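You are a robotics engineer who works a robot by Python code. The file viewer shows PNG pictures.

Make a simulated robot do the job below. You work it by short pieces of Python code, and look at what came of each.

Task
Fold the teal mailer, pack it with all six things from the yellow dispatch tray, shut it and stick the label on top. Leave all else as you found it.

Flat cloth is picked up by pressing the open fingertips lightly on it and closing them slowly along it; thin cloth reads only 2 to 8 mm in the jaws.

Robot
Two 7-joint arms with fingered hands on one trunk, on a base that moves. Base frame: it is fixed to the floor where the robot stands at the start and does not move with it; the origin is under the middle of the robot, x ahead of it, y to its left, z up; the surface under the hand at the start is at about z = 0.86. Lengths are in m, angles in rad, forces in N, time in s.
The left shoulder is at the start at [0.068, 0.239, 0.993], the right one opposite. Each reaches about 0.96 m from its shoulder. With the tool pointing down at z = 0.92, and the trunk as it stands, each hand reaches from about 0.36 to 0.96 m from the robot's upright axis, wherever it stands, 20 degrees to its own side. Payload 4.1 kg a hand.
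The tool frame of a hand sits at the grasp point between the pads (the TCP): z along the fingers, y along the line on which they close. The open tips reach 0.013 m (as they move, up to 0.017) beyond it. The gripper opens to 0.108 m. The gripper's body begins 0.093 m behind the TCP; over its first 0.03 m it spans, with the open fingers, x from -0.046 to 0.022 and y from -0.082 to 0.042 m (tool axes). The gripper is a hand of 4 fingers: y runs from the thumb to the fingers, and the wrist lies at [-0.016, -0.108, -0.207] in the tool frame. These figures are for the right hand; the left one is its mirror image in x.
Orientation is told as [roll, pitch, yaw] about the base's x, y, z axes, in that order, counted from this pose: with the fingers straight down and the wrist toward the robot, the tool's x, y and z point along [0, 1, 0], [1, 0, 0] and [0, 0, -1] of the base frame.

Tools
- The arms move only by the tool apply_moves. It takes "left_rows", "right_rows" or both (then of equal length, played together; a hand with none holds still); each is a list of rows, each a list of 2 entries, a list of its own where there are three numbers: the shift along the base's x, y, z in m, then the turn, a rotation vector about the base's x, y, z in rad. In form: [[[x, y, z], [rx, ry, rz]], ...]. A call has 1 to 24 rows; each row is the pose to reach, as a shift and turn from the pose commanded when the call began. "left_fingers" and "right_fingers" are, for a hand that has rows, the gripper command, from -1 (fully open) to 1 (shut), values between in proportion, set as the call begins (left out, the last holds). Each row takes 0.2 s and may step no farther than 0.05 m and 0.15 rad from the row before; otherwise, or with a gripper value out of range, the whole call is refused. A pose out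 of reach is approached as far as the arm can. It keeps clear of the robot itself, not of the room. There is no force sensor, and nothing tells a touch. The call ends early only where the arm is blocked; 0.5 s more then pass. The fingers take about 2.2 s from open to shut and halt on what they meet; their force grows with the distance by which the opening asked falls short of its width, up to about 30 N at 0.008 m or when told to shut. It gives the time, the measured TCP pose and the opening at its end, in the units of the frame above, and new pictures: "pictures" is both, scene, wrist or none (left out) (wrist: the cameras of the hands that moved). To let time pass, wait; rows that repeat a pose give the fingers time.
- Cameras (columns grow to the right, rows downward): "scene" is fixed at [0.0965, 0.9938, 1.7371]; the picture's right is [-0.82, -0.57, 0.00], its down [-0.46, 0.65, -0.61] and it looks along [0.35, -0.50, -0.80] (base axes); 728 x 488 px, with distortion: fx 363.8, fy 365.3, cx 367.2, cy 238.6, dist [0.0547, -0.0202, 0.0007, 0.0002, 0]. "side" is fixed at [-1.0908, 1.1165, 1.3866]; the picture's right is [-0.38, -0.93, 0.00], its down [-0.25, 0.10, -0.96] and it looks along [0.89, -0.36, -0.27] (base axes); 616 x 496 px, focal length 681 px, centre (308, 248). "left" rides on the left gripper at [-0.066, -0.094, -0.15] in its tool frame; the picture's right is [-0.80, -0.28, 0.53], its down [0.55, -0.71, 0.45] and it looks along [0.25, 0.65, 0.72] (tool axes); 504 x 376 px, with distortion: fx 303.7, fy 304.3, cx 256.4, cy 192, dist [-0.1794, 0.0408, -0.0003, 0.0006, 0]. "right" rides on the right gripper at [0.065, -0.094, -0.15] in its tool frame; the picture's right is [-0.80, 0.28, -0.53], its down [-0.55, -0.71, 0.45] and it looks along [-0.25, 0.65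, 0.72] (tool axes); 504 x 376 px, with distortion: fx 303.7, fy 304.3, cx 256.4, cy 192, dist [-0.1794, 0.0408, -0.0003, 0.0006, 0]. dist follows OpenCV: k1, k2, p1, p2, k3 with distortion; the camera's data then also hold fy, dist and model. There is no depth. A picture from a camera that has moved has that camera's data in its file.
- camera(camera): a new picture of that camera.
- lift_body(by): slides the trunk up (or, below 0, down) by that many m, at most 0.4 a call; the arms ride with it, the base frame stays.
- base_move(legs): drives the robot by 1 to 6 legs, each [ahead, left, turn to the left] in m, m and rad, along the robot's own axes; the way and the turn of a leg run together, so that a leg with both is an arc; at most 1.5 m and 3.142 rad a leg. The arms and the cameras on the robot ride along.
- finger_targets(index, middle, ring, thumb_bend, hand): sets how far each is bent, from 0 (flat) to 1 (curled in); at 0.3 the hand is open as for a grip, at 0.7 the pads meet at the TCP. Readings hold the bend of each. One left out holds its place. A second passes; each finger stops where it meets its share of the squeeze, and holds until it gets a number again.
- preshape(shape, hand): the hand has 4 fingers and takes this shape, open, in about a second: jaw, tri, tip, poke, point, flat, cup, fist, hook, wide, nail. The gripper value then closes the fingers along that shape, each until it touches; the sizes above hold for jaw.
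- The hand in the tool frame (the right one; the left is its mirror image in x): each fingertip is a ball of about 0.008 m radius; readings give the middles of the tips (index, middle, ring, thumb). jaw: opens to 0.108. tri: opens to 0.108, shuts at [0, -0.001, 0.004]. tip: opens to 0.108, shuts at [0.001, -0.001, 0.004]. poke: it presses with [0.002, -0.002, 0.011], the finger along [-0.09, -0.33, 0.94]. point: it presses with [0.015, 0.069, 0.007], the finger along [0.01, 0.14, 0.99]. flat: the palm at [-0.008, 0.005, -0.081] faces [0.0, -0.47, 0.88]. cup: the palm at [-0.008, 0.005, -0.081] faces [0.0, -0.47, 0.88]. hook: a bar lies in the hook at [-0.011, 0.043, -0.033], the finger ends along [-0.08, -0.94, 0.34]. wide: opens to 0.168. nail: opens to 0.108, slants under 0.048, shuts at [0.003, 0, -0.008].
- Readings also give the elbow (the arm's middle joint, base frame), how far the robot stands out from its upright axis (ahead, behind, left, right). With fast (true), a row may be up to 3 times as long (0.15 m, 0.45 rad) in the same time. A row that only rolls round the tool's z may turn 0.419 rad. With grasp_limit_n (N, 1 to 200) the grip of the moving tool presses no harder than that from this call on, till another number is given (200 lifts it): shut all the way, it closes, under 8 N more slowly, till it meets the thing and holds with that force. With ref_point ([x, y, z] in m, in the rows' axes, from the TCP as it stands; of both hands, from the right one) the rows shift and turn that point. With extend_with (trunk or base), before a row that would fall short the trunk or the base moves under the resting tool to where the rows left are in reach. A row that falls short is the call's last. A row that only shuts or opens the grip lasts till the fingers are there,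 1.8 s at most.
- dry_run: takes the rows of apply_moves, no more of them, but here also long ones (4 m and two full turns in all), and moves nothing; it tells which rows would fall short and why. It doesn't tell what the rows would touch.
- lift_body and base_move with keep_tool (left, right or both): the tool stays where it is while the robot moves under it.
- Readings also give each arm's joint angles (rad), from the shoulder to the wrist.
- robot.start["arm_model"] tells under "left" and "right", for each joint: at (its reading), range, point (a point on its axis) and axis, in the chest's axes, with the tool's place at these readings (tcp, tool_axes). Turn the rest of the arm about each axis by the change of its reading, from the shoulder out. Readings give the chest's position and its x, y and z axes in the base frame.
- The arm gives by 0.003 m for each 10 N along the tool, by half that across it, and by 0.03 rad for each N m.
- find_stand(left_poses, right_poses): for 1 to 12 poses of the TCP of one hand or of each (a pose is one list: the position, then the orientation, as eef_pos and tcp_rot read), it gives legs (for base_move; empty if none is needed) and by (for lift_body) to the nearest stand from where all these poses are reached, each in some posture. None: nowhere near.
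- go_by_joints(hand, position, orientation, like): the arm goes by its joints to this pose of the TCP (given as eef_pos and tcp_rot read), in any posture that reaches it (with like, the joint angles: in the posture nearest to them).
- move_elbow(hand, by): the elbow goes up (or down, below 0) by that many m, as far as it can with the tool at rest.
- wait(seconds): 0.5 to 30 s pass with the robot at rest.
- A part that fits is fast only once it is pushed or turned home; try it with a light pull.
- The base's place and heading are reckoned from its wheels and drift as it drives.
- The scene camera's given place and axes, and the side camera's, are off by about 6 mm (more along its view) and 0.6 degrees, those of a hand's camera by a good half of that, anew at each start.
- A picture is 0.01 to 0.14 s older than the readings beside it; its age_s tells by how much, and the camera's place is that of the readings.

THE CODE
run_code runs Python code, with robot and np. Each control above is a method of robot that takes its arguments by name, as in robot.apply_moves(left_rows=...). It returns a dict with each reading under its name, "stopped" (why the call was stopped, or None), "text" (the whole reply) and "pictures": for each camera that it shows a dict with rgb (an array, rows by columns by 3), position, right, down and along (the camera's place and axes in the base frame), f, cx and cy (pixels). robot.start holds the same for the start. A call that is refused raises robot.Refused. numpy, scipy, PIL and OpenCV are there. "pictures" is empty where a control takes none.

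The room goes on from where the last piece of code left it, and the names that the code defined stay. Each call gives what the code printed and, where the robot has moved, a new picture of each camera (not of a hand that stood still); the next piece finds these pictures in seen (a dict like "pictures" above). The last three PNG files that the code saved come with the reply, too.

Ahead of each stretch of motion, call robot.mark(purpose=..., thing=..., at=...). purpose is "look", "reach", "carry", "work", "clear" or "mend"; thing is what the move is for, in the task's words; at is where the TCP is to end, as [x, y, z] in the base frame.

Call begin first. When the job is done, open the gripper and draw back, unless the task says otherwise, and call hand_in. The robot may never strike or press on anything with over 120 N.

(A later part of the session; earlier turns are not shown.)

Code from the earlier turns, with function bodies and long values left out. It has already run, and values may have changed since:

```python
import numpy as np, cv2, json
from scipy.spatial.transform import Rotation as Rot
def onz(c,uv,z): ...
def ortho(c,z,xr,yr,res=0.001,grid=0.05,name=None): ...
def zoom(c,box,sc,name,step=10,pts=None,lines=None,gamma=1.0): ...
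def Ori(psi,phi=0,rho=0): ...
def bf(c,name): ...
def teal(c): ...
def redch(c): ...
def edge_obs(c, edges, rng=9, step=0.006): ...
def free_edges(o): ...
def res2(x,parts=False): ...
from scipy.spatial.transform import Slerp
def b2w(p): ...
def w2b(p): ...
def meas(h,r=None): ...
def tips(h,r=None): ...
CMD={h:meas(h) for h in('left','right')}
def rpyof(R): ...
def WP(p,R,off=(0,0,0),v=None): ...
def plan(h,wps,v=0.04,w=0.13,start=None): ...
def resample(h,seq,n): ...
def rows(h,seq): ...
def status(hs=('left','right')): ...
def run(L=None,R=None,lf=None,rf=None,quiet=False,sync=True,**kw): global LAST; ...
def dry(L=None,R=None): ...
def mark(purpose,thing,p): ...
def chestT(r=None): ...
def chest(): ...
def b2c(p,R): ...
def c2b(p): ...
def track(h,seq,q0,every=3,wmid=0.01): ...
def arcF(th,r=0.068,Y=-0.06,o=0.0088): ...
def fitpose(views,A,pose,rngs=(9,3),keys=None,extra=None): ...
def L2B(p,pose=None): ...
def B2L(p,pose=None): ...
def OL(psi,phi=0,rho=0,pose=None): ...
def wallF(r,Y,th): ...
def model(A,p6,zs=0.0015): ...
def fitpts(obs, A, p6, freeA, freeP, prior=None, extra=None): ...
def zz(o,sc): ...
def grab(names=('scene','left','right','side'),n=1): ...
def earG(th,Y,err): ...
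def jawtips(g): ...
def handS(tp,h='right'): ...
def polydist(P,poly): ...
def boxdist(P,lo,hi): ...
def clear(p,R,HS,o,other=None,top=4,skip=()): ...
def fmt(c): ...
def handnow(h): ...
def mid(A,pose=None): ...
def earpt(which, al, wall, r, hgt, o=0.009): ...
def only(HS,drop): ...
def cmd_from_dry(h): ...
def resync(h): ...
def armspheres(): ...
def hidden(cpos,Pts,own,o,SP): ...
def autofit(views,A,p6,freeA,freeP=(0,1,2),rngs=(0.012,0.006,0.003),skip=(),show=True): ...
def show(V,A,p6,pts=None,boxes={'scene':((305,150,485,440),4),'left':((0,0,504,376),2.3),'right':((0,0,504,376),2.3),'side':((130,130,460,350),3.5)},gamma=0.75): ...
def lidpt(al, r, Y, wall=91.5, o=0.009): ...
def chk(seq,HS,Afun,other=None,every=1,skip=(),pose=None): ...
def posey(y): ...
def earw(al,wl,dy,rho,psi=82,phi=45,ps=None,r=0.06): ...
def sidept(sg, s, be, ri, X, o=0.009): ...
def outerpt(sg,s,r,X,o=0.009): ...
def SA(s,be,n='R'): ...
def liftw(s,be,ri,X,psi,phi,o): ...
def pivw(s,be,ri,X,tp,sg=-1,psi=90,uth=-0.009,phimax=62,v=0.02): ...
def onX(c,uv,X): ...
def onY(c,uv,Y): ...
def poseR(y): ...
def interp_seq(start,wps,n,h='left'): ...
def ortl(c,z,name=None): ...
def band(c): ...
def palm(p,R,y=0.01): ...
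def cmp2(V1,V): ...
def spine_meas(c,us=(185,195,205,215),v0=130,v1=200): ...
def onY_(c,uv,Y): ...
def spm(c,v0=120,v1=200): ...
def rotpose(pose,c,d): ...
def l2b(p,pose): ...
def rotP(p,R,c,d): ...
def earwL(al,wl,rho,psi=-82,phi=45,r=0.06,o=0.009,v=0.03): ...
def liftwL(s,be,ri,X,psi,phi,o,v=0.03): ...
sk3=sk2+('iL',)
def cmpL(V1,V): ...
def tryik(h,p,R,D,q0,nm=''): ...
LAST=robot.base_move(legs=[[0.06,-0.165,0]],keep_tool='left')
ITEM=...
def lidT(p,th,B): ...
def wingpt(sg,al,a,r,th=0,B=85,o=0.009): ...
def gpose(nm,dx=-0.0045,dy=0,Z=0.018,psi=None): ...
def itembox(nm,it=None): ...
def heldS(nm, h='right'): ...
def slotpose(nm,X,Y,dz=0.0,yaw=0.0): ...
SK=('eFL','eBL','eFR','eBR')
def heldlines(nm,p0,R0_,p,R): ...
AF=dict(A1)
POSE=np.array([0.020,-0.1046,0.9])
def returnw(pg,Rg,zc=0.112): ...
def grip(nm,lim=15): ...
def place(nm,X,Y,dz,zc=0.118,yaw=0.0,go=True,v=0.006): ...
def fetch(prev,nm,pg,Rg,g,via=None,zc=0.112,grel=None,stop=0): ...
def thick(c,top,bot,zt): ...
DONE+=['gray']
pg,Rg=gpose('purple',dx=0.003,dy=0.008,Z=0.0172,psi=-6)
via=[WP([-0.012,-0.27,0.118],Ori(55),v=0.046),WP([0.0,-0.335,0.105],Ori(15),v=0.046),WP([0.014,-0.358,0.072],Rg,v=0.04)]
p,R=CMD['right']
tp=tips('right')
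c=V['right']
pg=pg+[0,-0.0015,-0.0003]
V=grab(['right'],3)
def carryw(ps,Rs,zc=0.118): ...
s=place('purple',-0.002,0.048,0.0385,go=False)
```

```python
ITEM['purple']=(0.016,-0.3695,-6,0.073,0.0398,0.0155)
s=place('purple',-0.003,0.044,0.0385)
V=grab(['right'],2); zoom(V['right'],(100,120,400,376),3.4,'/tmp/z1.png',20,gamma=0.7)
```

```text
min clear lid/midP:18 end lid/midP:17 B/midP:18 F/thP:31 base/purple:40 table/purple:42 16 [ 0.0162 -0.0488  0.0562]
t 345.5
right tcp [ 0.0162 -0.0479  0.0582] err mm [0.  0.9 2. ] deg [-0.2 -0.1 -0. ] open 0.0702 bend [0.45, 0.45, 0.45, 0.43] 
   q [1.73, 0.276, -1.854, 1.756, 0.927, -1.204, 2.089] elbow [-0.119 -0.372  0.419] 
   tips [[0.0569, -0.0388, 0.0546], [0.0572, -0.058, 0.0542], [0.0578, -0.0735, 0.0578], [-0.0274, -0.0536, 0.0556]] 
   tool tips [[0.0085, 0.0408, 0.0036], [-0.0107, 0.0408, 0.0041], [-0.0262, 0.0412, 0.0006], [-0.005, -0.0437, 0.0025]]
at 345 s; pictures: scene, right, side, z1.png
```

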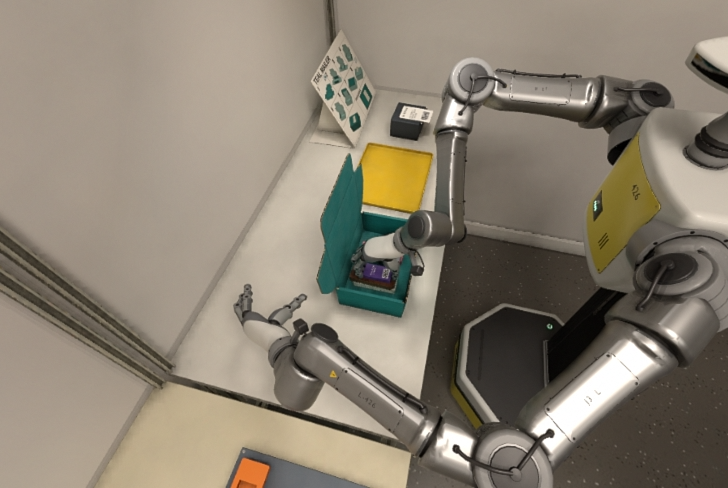

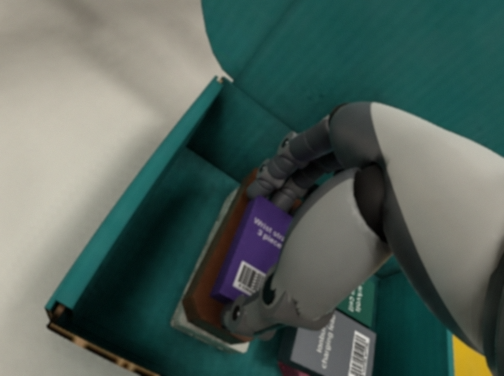

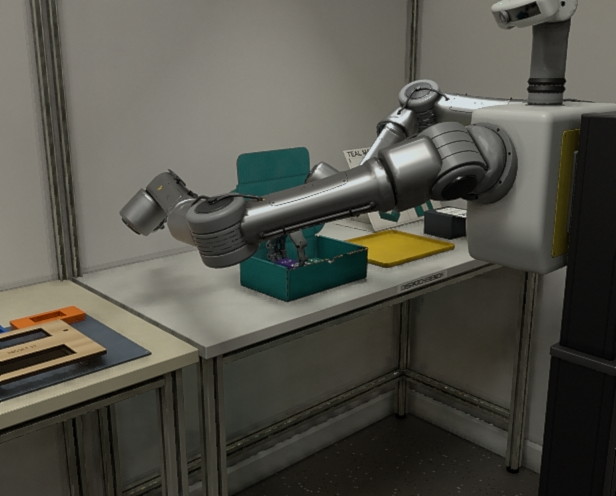

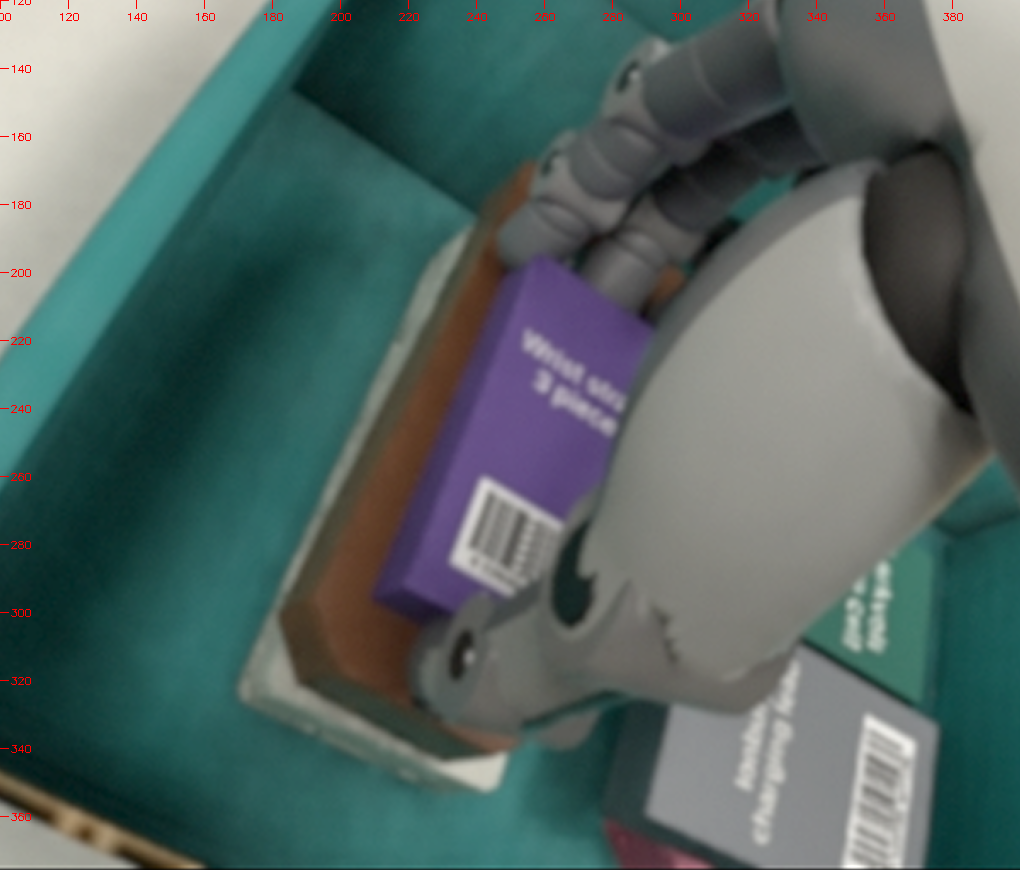

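```python
V=grab(['scene','side','right'],4)
A1,p6=autofit(list(V.values()),AF,POSE,['F','B','lid'],skip=sk3,rngs=(0.008,0.004)); AF=dict(A1); POSE=np.array(p6[:3])
GW=0.1; TW=jawtips(GW); HWR=handS(TW); HWL=handS(TW,'left')
def wingw(sg,al,a,r=0.05,g=GW,th=None,o=0.0095,v=0.03,psi=None,rho=68):
    ps=np.interp(al,[0,120],[-4,10]) if psi is None else psi
    tp=jawtips(g)[3]*([-1,1,1] if sg>0 else [1,1,1])
    return WP(L2B(wingpt(sg,al,a,r,AF['lid'] if th is None else th,AF['B'],o)),OL(sg*ps,0,-sg*rho),tp,v=v)
p,R=CMD['right']; rel=[(p+[0,0,0.001],R),(p+[0,0,0.002],R)]
wR=[WP(p+[-0.001,0,0.02],R,v=0.02),WP(L2B(np.array([-0.012,0.03,0.115])),OL(0,0,5),v=0.04),WP(L2B(np.array([-0.02,-0.10,0.145])),OL(0,0,32),v=0.046),
    WP(L2B(np.array([-0.005,-0.21,0.155])),OL(2,0,55),v=0.046),WP(L2B(np.array([0.06,-0.245,0.155])),OL(4,0,64),v=0.04),wingw(-1,-12,0.07,0.10,v=0.04),wingw(-1,-10,0.07,0.062,v=0.03)]
sR=plan('right',wR,start=rel[-1]); print(len(sR))
HO=handS(jawtips(-0.55))
for i,(p,R) in enumerate(sR): print(i,p.round(3),fmt(clear(p,R,HO if i<5 else HWR,mid(AF),None,top=3,skip=SK)))
q=track('right',sR,LAST['right_joint angles'],every=4)
ALS=[0,20,40,60,80,100,118]
for sg,a,h,HH_ in((-1,0.07,'right',HWR),(1,0.10,'left',HWL)):
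    for al in ALS:
        p,R,off,_=wingw(sg,al,a); print(h,al,fmt(clear(p-R@off,R,HH_,mid(dict(AF,**{'w'+h[0].upper():al})),None,top=4,skip=SK)))
    p,R,off,_=wingw(sg,166,a,r=0.046,g=0.75); print('end',fmt(clear(p-R@off,R,handS(jawtips(0.75),h),mid(dict(AF,**{'w'+h[0].upper():166})),None,top=4,skip=SK)))
s=plan('right',[wingw(-1,al,0.07) for al in ALS]+[wingw(-1,166,0.07)],start=sR[-1]); track('right',s,q,every=3)
s=plan('left',[wingw(1,al,0.10) for al in ALS]+[wingw(1,166,0.10)]); track('left',s,LAST['left_joint angles'],every=3); dry(L=s,R=sR)
```

```text
{'F': 80.4, 'eBL': 90.0, 'B': 84.7, 'eBR': 90.0, 'lid': 2.0, 'eFR': 90.0, 'sR': 90.0, 's1R': 90.0, 's2R': 90.0, 'sL': 90.0, 'eFL': 90.0, 's1L': 90.0, 's2L': 90.0} [ 0.0181 -0.1042  1.4228  0.      0.      0.    ] med 0.22 {'F': 25, 'tuck': 73, 'wL': 32, 'sL': 33, 'wR': 21, 'sR': 2}
18
0 [ 0.015 -0.049  0.076] lid/midP:16 B/midM:27 F/thT:36
1 [ 0.01  -0.062  0.096] lid/midP:23 F/thT:35 B/midM:40
2 [ 0.005 -0.075  0.115] lid/midP:29 F/thT:41 B/midT:54
3 [ 0.004 -0.107  0.122] lid/midP:31 F/thT:45 B/ringT:58
4 [ 0.003 -0.14   0.13 ] lid/midP:33 F/thT:49 wR/ringP:57
5 [ 0.002 -0.172  0.137] lid/midP:45 iR/ringT:49 wR/ringP:51
6 [ 0.001 -0.205  0.145] iR/ringT:42 sR/ringT:43 wR/midP:48
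7 [ 0.005 -0.232  0.148] wR/midP:44 sR/ringT:45 iR/ringT:47
8 [ 0.009 -0.26   0.15 ] wR/midP:40 sR/ringT:57 iR/midT:61
9 [ 0.014 -0.287  0.152] wR/midP:40 sR/midT:74 iR/midT:78
10 [ 0.018 -0.314  0.155] wR/midP:53 sR/midT:94 lid/idxT:97
11 [ 0.051 -0.331  0.155] wR/idxT:38 lid/idxT:95 tray/ringT:96
12 [ 0.084 -0.348  0.155] wR/idxT:37 tray/ringT:95 lid/idxT:106
13 [ 0.116 -0.337  0.154] wR/idxT:37 tray/ringT:94 lid/idxT:100
14 [ 0.149 -0.327  0.152] wR/thT:28 tray/ringT:92 lid/thT:97
15 [ 0.181 -0.316  0.151] wR/thT:32 tray/ringT:92 lid/thT:92
16 [ 0.175 -0.298  0.151] wR/thT:18 lid/thT:73 sR/thT:92
17 [ 0.17  -0.28   0.152] wR/thD:10 lid/thT:54 sR/thT:80
0 e0.000 [ 1.73  0.29 -1.81  1.76  0.95 -1.22  2.06] mg 0.69 elb [-0.12 -0.38  0.42] wr [-0.09 -0.07  0.28]
4 e0.000 [ 1.54  0.71 -1.67  2.12  0.67 -1.11  2.13] mg 0.39 elb [-0.13 -0.55  0.4 ] wr [-0.1  -0.22  0.32]
8 e0.000 [ 1.13  1.14 -1.42  2.2   0.45 -0.6   2.09] mg 0.31 elb [-0.24 -0.72  0.34] wr [-0.09 -0.42  0.29]
12 e0.000 [ 1.1   1.22 -1.5   1.83  0.7   0.13  1.96] mg 0.68 elb [-0.27 -0.74  0.34] wr [-0.01 -0.55  0.23]
16 e0.000 [ 1.27  0.96 -1.68  1.47  0.8   0.3   2.02] mg 0.89 elb [-0.19 -0.66  0.34] wr [ 0.09 -0.51  0.21]
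17 e0.000 [ 1.24  0.95 -1.62  1.51  0.82  0.23  1.98] mg 0.95 elb [-0.19 -0.66  0.33] wr [ 0.08 -0.49  0.21]
right 0 wR/thP:-2 lid/thT:42 sR/thT:73 B/thT:73
right 20 wR/thT:1 lid/thT:42 sR/thT:71 B/thT:73
right 40 wR/thT:1 lid/thT:42 sR/thT:69 iR/thT:72
right 60 wR/thT:1 lid/idxT:31 B/ringT:62 sR/ringT:63
right 80 wR/thT:1 lid/idxT:16 B/ringT:53 sR/ringT:53
right 100 wR/thT:1 lid/idxT:4 B/ringT:46 sR/ringT:48
right 118 wR/thT:1 lid/midT:6 B/ringT:46 sR/ringT:48
end lid/ringT:-0 wR/thT:1 B/ringT:39 iR/ringM:50
left 0 wL/thP:-2 lid/thT:42 tuck/thT:75 sL/thT:99
left 20 wL/thT:1 lid/thT:42 tuck/thT:75 sL/thT:98
left 40 wL/thT:1 lid/thT:42 tuck/idxT:68 B/ringT:95
left 60 wL/thT:1 lid/idxT:31 tuck/idxT:57 B/ringT:86
left 80 wL/thT:1 lid/idxT:16 tuck/idxT:48 B/ringT:80
left 100 wL/thT:1 lid/idxT:4 tuck/idxM:42 B/ringT:75
left 118 wL/thT:1 lid/midT:6 tuck/idxM:38 B/ringT:75
end lid/ringT:-0 wL/thT:1 tuck/idxP:27 B/ringT:69
0 e0.000 [ 1.21  0.96 -1.55  1.57  0.83  0.17  1.93] mg 0.95 elb [-0.19 -0.67  0.32] wr [ 0.07 -0.48  0.21]
3 e0.000 [ 0.8   0.91 -1.    1.85  0.66 -0.3   1.84] mg 0.67 elb [-0.25 -0.69  0.21] wr [-0.   -0.45  0.22]
6 e0.000 [ 0.66  0.69 -0.81  1.92  0.41 -0.59  1.91] mg 0.60 elb [-0.26 -0.64  0.14] wr [-0.04 -0.4   0.22]
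8 e0.000 [ 0.71  0.59 -0.81  1.81  0.41 -0.6   1.87] mg 0.71 elb [-0.24 -0.6   0.13] wr [-0.01 -0.36  0.22]
0 e0.000 [ 0.77  1.05 -0.6   1.39  2.05 -0.6   0.48] mg 0.82 elb [-0.28  0.33  0.25] wr [0.06 0.29 0.23]
3 e0.000 [ 0.68  1.1  -0.54  1.61  2.01 -0.62  0.55] mg 0.85 elb [-0.31  0.35  0.25] wr [0.03 0.27 0.25]
6 e0.000 [ 0.68  1.27 -0.83  1.93  1.41 -0.21  1.27] mg 0.58 elb [-0.34  0.38  0.29] wr [-0.03  0.23  0.25]
9 e0.000 [ 0.55  1.04 -0.63  1.96  0.88 -0.43  1.63] mg 0.56 elb [-0.33  0.34  0.21] wr [-0.04  0.17  0.25]
10 e0.000 [ 0.59  0.98 -0.64  1.92  0.86 -0.46  1.63] mg 0.59 elb [-0.31  0.33  0.2 ] wr [-0.02  0.15  0.25]
every row is in reach
left fingertips at the last pose, as now bent (base frame): [[0.521, 0.658, 1.051], [0.517, 0.664, 1.033], [0.511, 0.673, 1.018], [0.412, 0.601, 1.037]]
right fingertips at the last pose, as now bent (base frame): [[0.632, 0.428, 1.018], [0.635, 0.422, 1.001], [0.639, 0.413, 0.986], [0.558, 0.386, 1.006]]
at 345 s; pictures: scene, side
```

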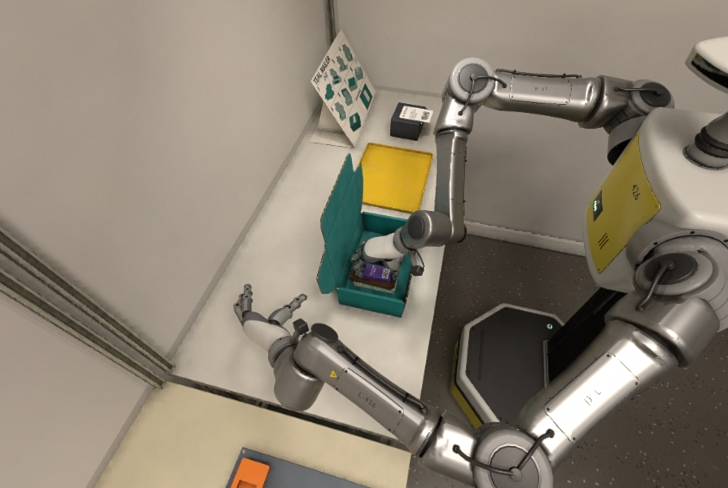

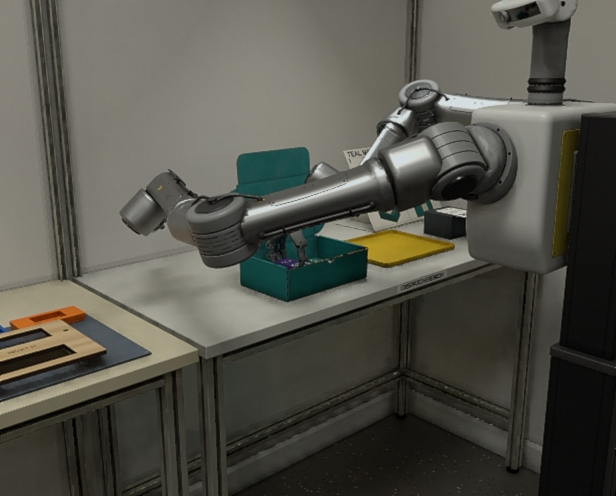

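```python
AF['F']=87
mark('clear','purple box',sR[2][0])
ok=run(R=rel+sR[:3],rf=-0.55,quiet=True)
sL=plan('left',[wingw(1,-14,0.10,0.07,v=0.01)])
mark('reach','teal mailer: right lid wing',sR[-1][0])
if ok: run(R=sR[3:],L=sL,rf=GW,lf=GW,grasp_limit_n=200)
V=grab(['scene','side','left','right'],3)
A1,p6=autofit(list(V.values()),AF,POSE,['F','B','lid'],skip=sk3,rngs=(0.008,0.004))
show({k:V[k] for k in ('scene','left','right')},A1,p6,boxes={'scene':((280,130,450,340),5),'left':((0,0,504,376),2.2),'right':((0,0,504,376),2.2)})
```

```text
t 351.1
left tcp [0.1698 0.0851 0.1827] err mm [ 1.1 -0.4  1.5] deg [-0.1  0.2 -0.2] open 0.0478 bend [0.52, 0.52, 0.52, 0.53] 
   q [0.796, 1.033, -0.555, 1.379, 2.129, -0.764, 0.38] elbow [-0.274  0.329  0.254] 
   tips [[0.2016, 0.0768, 0.1886], [0.202, 0.0836, 0.1718], [0.2016, 0.0938, 0.1578], [0.1377, 0.0848, 0.1787]] 
   tool tips [[-0.0081, 0.0322, 0.004], [0.01, 0.0323, 0.0039], [0.0268, 0.0315, -0.0003], [0.0031, -0.032, 0.0033]]
right tcp [ 0.1701 -0.2791  0.1513] err mm [ 0.1  1.1 -0.3] deg [ 0.  -0.1  0.1] open 0.0482 bend [0.52, 0.52, 0.52, 0.52] 
   q [1.145, 0.944, -1.485, 1.456, 0.391, 0.239, 2.328] elbow [-0.203 -0.669  0.302] 
   tips [[0.2009, -0.2689, 0.1576], [0.2007, -0.276, 0.1405], [0.2042, -0.2848, 0.1261], [0.1378, -0.2804, 0.1475]] 
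   tool tips [[0.0085, 0.0316, 0.0043], [-0.01, 0.0307, 0.0042], [-0.0267, 0.0333, 0.0012], [-0.0028, -0.0323, 0.0031]]
{'F': 79.9, 'eBL': 90.0, 'B': 83.8, 'eBR': 90.0, 'lid': 2.9, 'eFR': 90.0, 'sR': 90.0, 's1R': 90.0, 's2R': 90.0, 'sL': 90.0, 'eFL': 90.0, 's1L': 90.0, 's2L': 90.0} [ 0.0185 -0.1056  1.352   0.      0.      0.    ] med 0.28 {'F': 26, 'tuck': 83, 'wL': 48, 'sL': 32, 'wR': 46, 'sR': 10}
at 351 s; pictures: scene, right, left, side, a.png, b.png, c.png
```

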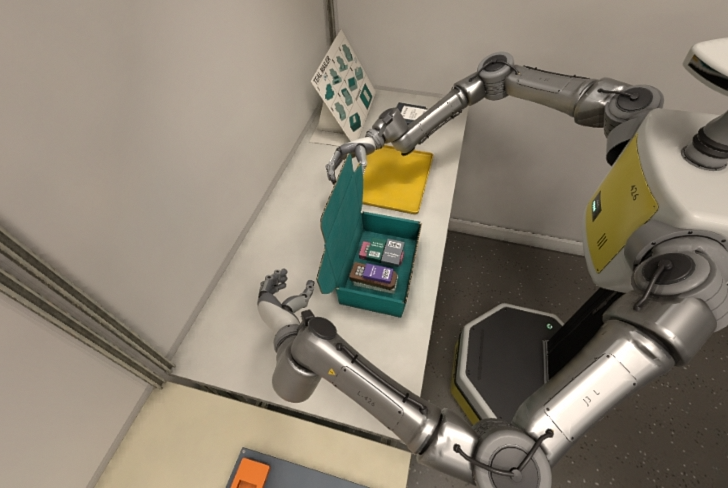

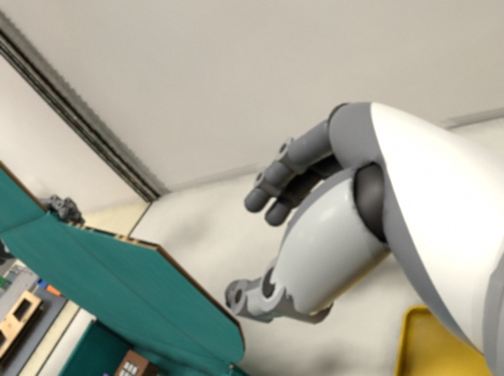

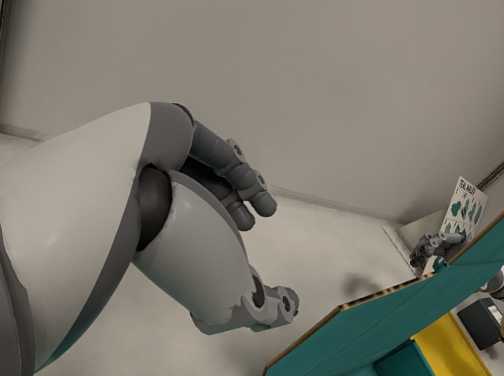

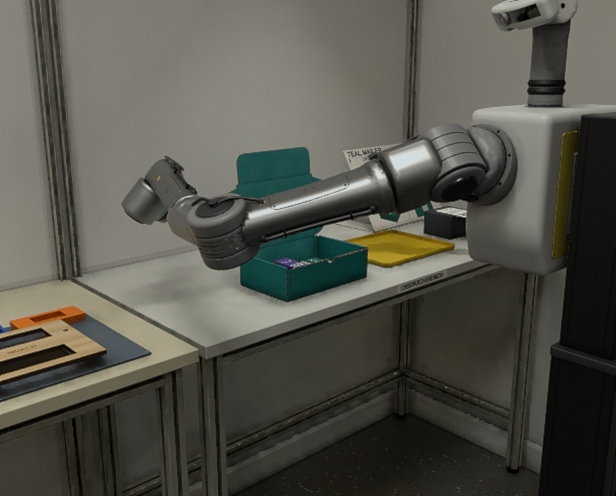

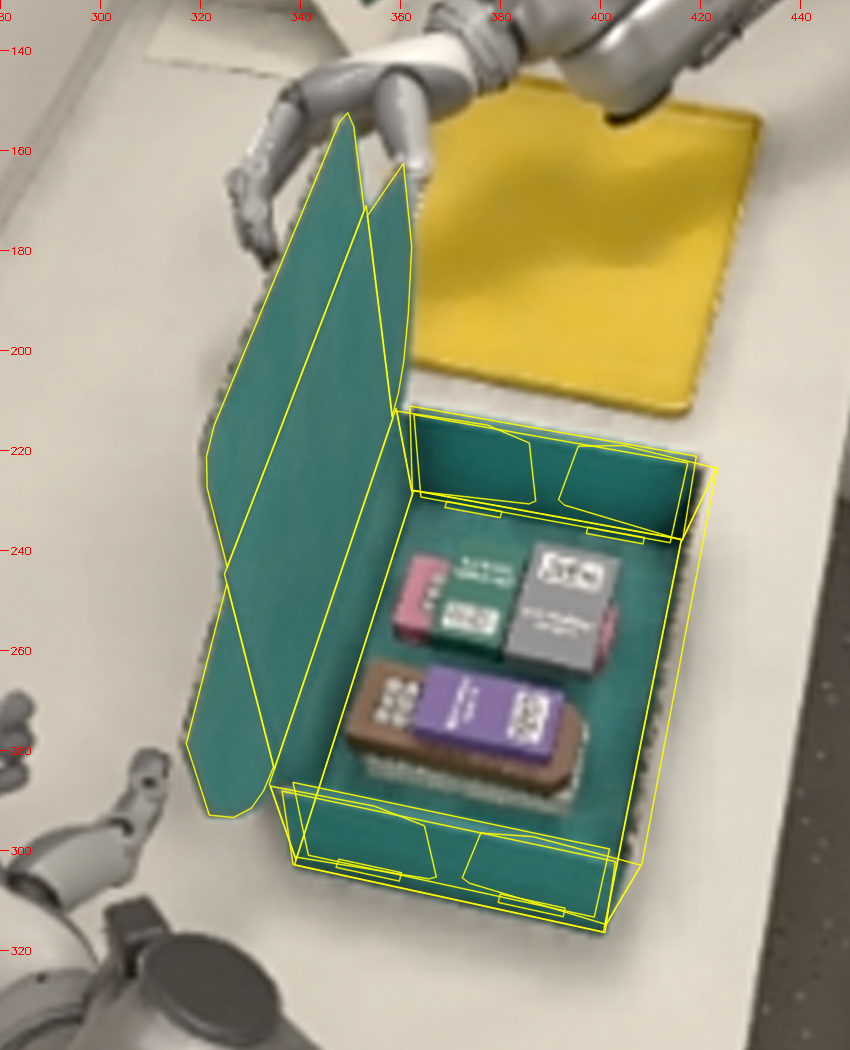

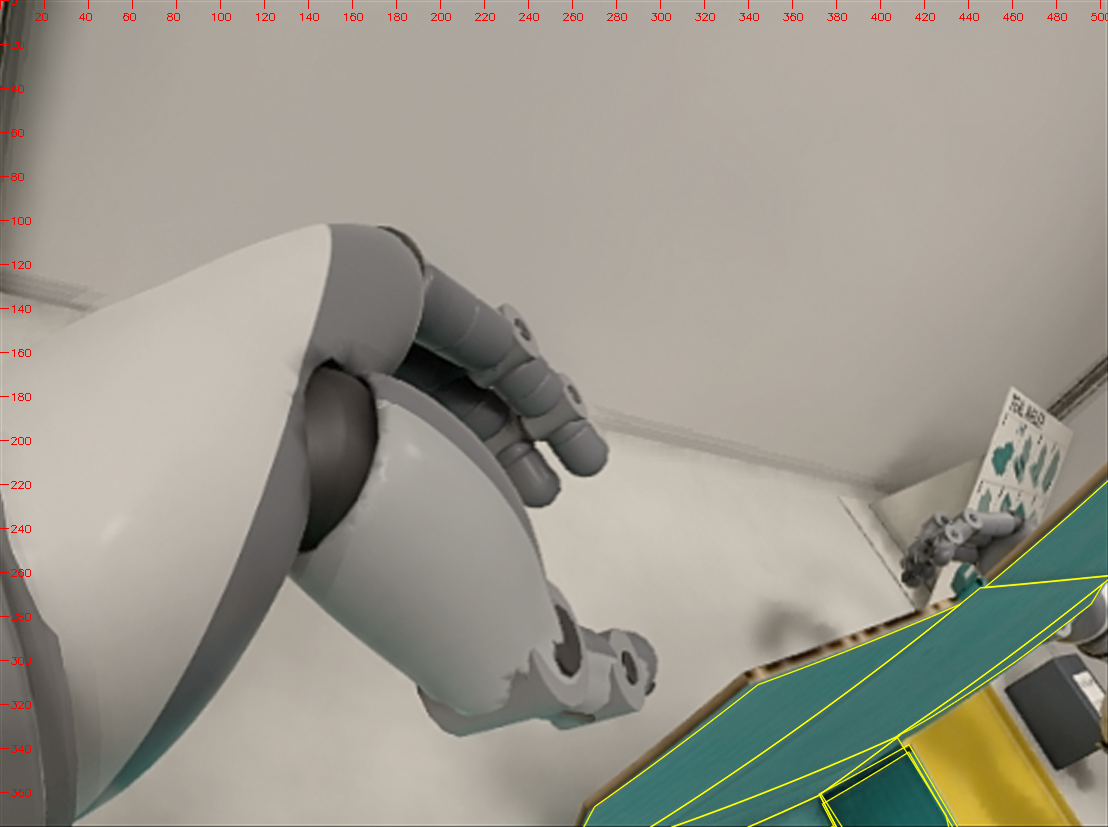

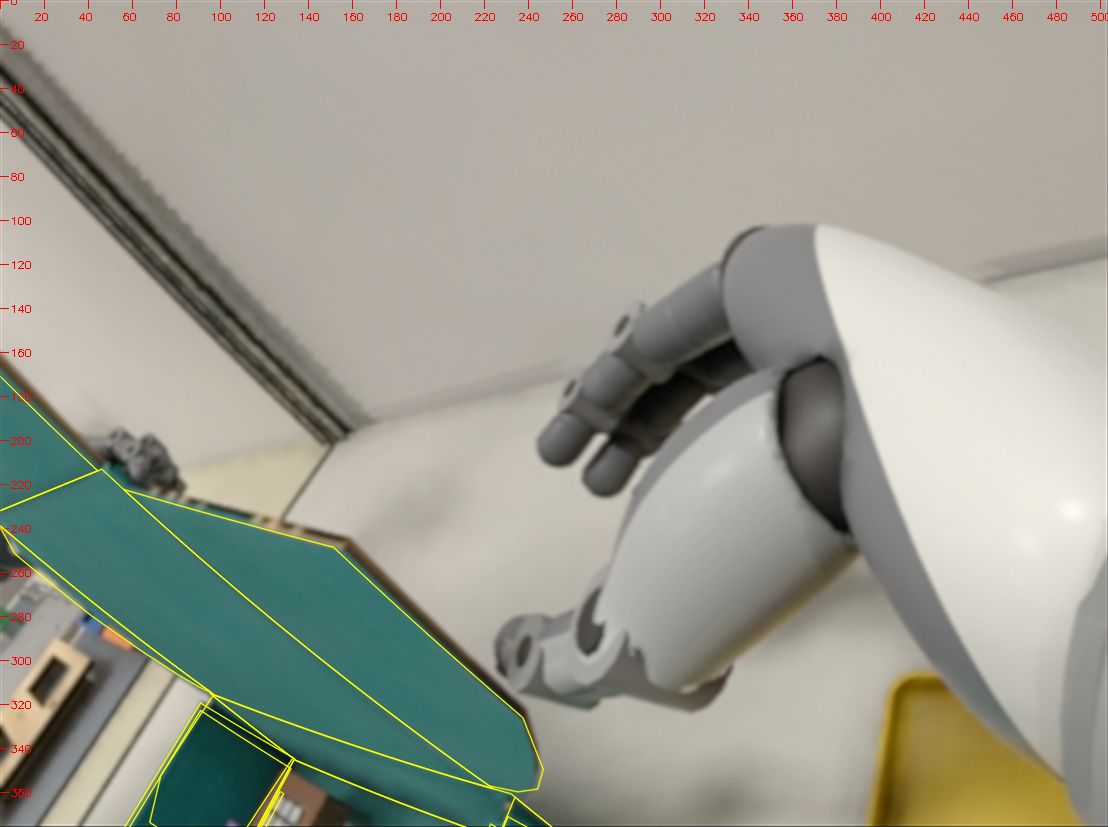

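```python
AF=dict(A1,F=86.5); POSE=np.array(p6[:3])
s=plan('right',[wingw(-1,al,0.07,o=0.0105,v=0.02) for al in [0,20,40,60,80,100,118]])
mark('work','teal mailer: right lid wing',s[-1][0])
run(R=s)
V=grab(['scene','side','left','right'],3)
A1,p6=autofit(list(V.values()),dict(AF,wR=118),POSE,['lid','wR'],skip=sk3+('F',),rngs=(0.02,0.01,0.004))
show({k:V[k] for k in ('scene','left','right')},A1,p6,boxes={'scene':((280,130,450,340),5),'left':((0,0,504,376),2.2),'right':((0,0,504,376),2.2)})
```

```text
t 353.1
right tcp [ 0.0987 -0.219   0.1567] err mm [-1.1 -1.6  1.2] deg [-0.2 -0.1 -0. ] open 0.0491 bend [0.52, 0.52, 0.52, 0.51] 
   q [0.81, 0.857, -1.077, 1.89, 0.131, -0.443, 2.374] elbow [-0.246 -0.669  0.201] 
   tips [[0.131, -0.2165, 0.163], [0.1291, -0.2234, 0.1459], [0.1304, -0.2328, 0.1316], [0.0663, -0.2133, 0.1529]] 
   tool tips [[0.0085, 0.0316, 0.0043], [-0.01, 0.0307, 0.0042], [-0.0267, 0.0333, 0.0012], [-0.0031, -0.0329, 0.0022]]
{'F': 86.5, 'eBL': 90.0, 'B': 83.8, 'eBR': 90.0, 'lid': 7.2, 'eFR': 90.0, 'sR': 90.0, 's1R': 90.0, 's2R': 90.0, 'sL': 90.0, 'eFL': 90.0, 's1L': 90.0, 's2L': 90.0, 'wR': 116.0} [ -0.018   -0.0936 -13.8689   0.       0.       0.    ] med 0.24 {'tuck': 80, 'wL': 51, 'sL': 31, 'wR': 6, 'sR': 8}
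at 353 s; pictures: scene, right, side, a.png, b.png, c.png
```

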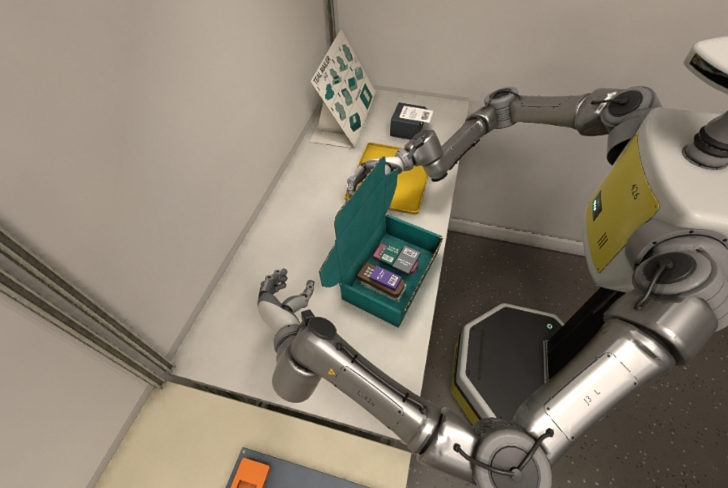

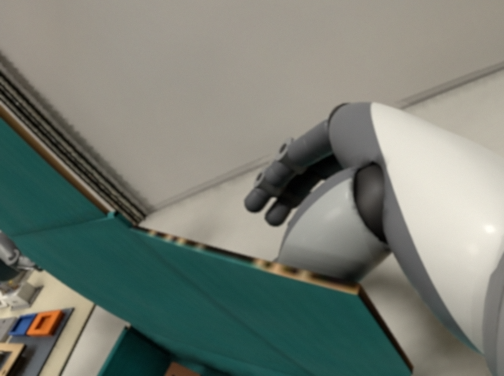

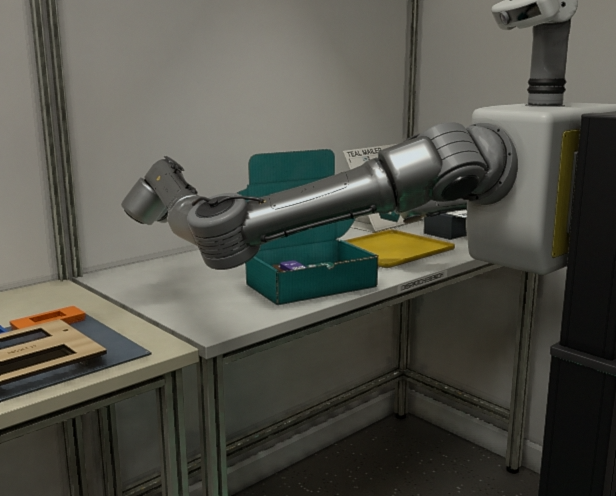

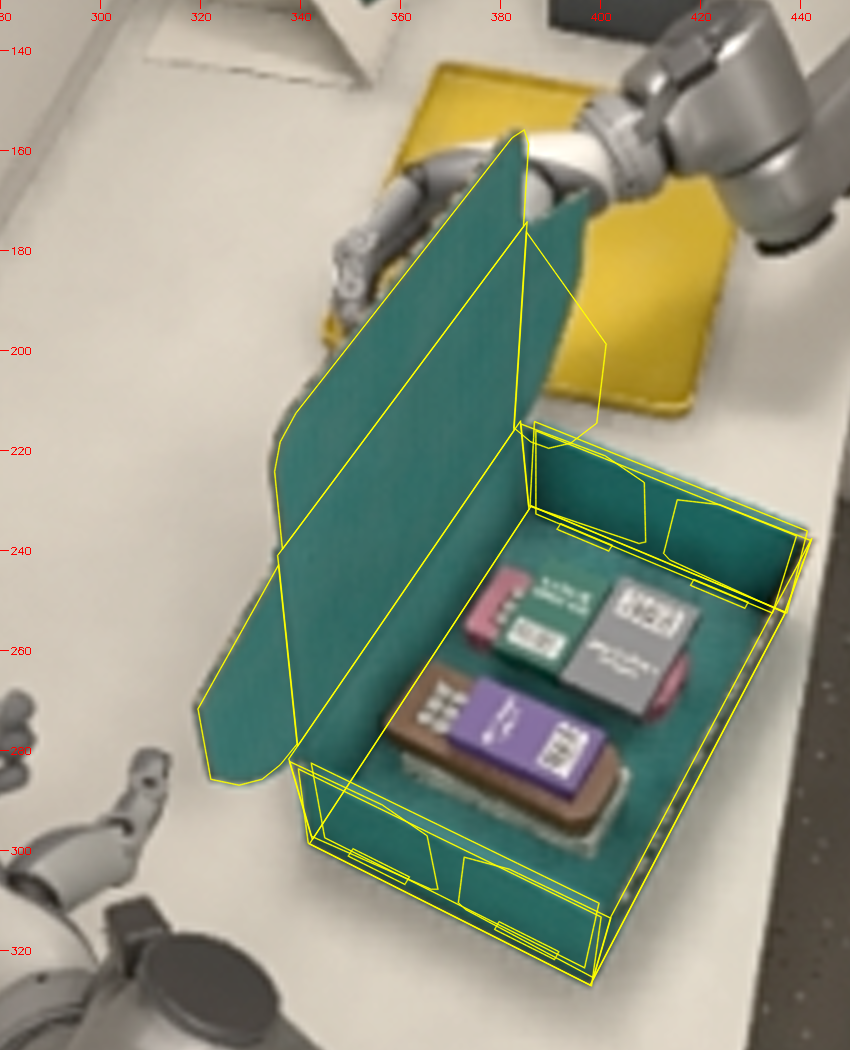

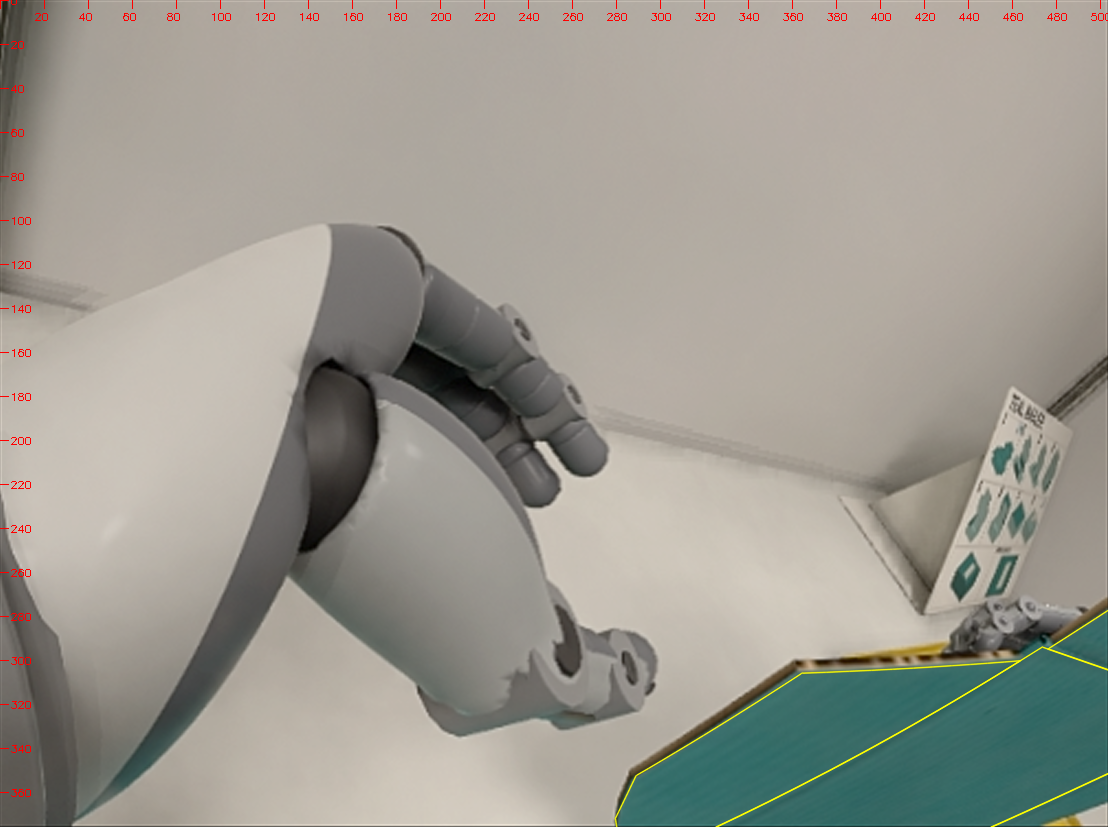

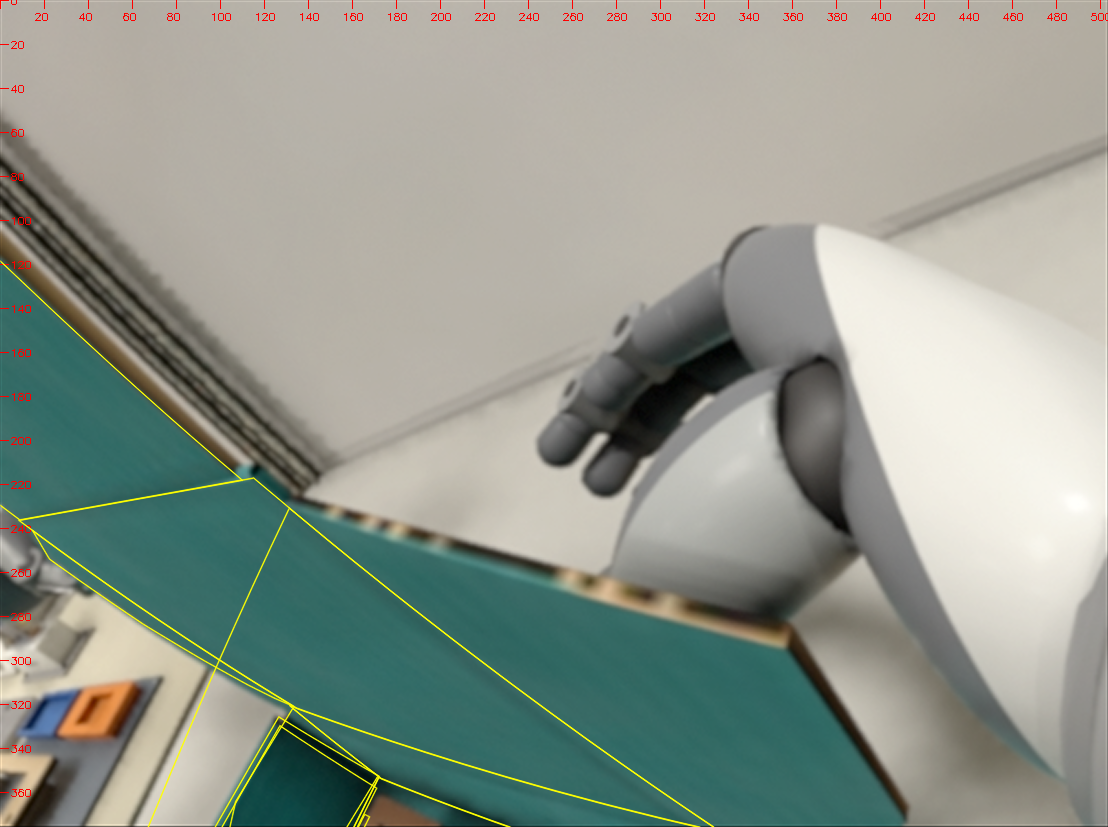

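```python
A1,p6=autofit(list(V.values()),dict(A1,wR=10,wL=0),p6,['lid','wR','wL','B'],skip=sk3+('F',),rngs=(0.012,0.006,0.003))
AF=dict(A1); POSE=np.array(p6[:3]); print([B2L(t).round(4) for t in tips('right')],[B2L(t).round(4) for t in tips('left')])
show({k:V[k] for k in ('scene','right')},A1,p6,boxes={'scene':((280,130,450,340),5),'left':((0,0,504,376),2.2),'right':((0,0,504,376),2.2)})
RE_=0.069
def edgew(sg,al,a=0.10,gap=0.0,v0=0.003,th=None,psi=4,rho=68,v=0.02):
    th=AF['lid'] if th is None else th
    e=wingpt(sg,al,a,RE_,th,AF['B'],0.0013)
    n=lidT([0,0,-1],th,AF['B'])-lidT([0,0,0],th,AF['B'])   # lid's outer normal
    p=e+np.array([0,sg*(0.0078+gap),0])+n*v0
    return WP(L2B(p),OL(sg*psi,0,-sg*rho),TW[3]*([-1,1,1] if sg>0 else [1,1,1]),v=v)
th0=3.0
pR,RR=CMD['right']; tR=B2L(pR+RR@TW[3])
wr=[WP(L2B(tR+[0.012,-0.025,0.006]),RR,TW[3],v=0.03),edgew(-1,0,gap=0.012,v0=0.016,th=th0+2,v=0.03),edgew(-1,0,gap=0.008,th=th0+2,v=0.02)]
wl=[edgew(1,0,gap=0.012,v0=0.012,th=th0+2,v=0.02),edgew(1,0,gap=0.008,th=th0+2)]
sR=plan('right',wr); sL=plan('left',wl)
chk(sR,HWR,dict(AF,wR=5),None,skip=SK); chk(sL,HWL,AF,None,skip=SK)
s2=plan('right',[edgew(-1,al) for al in (30,60,85)]+[wingw(-1,118,0.10,r=0.055),wingw(-1,165,0.10,r=0.05)],start=sR[-1]); track('right',sR+s2,LAST['right_joint angles'],every=4)
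s2=plan('left',[edgew(1,al) for al in (30,60,85)]+[wingw(1,118,0.10,r=0.055),wingw(1,165,0.10,r=0.05)],start=sL[-1]); track('left',sL+s2,LAST['left_joint angles'],every=4); dry(L=sL+s2)
```

```text
{'F': 86.5, 'eBL': 90.0, 'B': 83.3, 'eBR': 90.0, 'lid': 7.6, 'eFR': 90.0, 'sR': 90.0, 's1R': 90.0, 's2R': 90.0, 'sL': 90.0, 'eFL': 90.0, 's1L': 90.0, 's2L': 90.0, 'wR': 4.9, 'wL': -0.8} [ -0.0187  -0.0928 -13.5414   0.       0.       0.    ] med 0.25 {'tuck': 81, 'wL': 53, 'sL': 30, 'wR': 45, 'sR': 9}
[array([ 0.1745, -0.0852,  0.163 ]), array([ 0.1743, -0.0924,  0.1459]), array([ 0.1777, -0.1012,  0.1316]), array([ 0.1109, -0.0973,  0.1529])] [array([0.1747, 0.2164, 0.1883]), array([0.1734, 0.2232, 0.1715]), array([0.1707, 0.233 , 0.1575]), array([0.1106, 0.2093, 0.1784])]
0 [ 0.106 -0.245  0.161] wR/thP:23 lid/thD:24 tuck/thB:69 B/thT:76 sR/thT:80
1 [ 0.097 -0.267  0.167] wR/thB:21 lid/thT:28 tuck/thP:76 B/thT:81 sR/thT:83
2 [ 0.089 -0.29   0.172] wR/thP:20 lid/thT:43 tuck/thD:84 B/thT:90 sR/thT:91
3 [ 0.081 -0.312  0.177] wR/thD:21 lid/thT:62 tuck/thT:93 sR/thT:104 B/thT:104
4 [ 0.072 -0.334  0.182] wR/thT:26 lid/thT:83 tuck/thT:106 sR/thT:120 B/thT:121
5 [ 0.061 -0.327  0.183] wR/thT:13 lid/thT:77 tuck/thT:101 sR/thT:115 B/thT:117
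0 [0.169 0.082 0.182] wL/thT:17 lid/thT:82 tuck/thT:106 sL/thT:119 B/thT:120
1 [0.159 0.08  0.183] wL/thT:9 lid/thT:77 tuck/thT:101 sL/thT:115 B/thT:117
0 e0.000 [ 0.81  0.89 -1.06  1.87  0.2  -0.39  2.33] mg 0.64 elb [-0.25 -0.68  0.21] wr [-0.03 -0.42  0.22]
4 e0.000 [ 0.58  1.03 -0.83  2.08  0.2  -0.54  2.3 ] mg 0.43 elb [-0.32 -0.73  0.2 ] wr [-0.09 -0.49  0.24]
8 e0.000 [ 0.48  0.93 -0.76  2.23  0.16 -0.71  2.23] mg 0.28 elb [-0.34 -0.72  0.16] wr [-0.14 -0.46  0.24]
12 e0.000 [ 0.48  0.73 -0.78  2.28  0.09 -0.91  2.15] mg 0.23 elb [-0.32 -0.66  0.11] wr [-0.16 -0.4   0.24]
16 e0.000 [ 0.55  0.49 -0.75  2.11  0.   -1.03  2.1 ] mg 0.41 elb [-0.29 -0.58  0.08] wr [-0.12 -0.33  0.24]
0 e0.000 [ 0.84  0.95 -0.49  1.21  2.16 -0.97  0.24] mg 0.70 elb [-0.25  0.31  0.25] wr [0.09 0.29 0.24]
4 e0.000 [ 0.67  1.02 -0.4   1.5   2.1  -0.89  0.37] mg 0.77 elb [-0.3   0.34  0.23] wr [0.04 0.29 0.24]
8 e0.000 [ 0.56  1.06 -0.4   1.77  1.97 -0.74  0.56] mg 0.74 elb [-0.33  0.35  0.22] wr [-0.    0.24  0.24]
12 e0.000 [ 0.65  1.01 -0.6   1.86  1.57 -0.52  0.96] mg 0.65 elb [-0.3   0.33  0.22] wr [0.   0.17 0.24]
every row is in reach
left fingertips at the last pose, as now bent (base frame): [[0.479, 0.61, 1.048], [0.477, 0.617, 1.032], [0.474, 0.627, 1.017], [0.416, 0.597, 1.038]]
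at 353 s; pictures: scene, side, a.png, b.png
```

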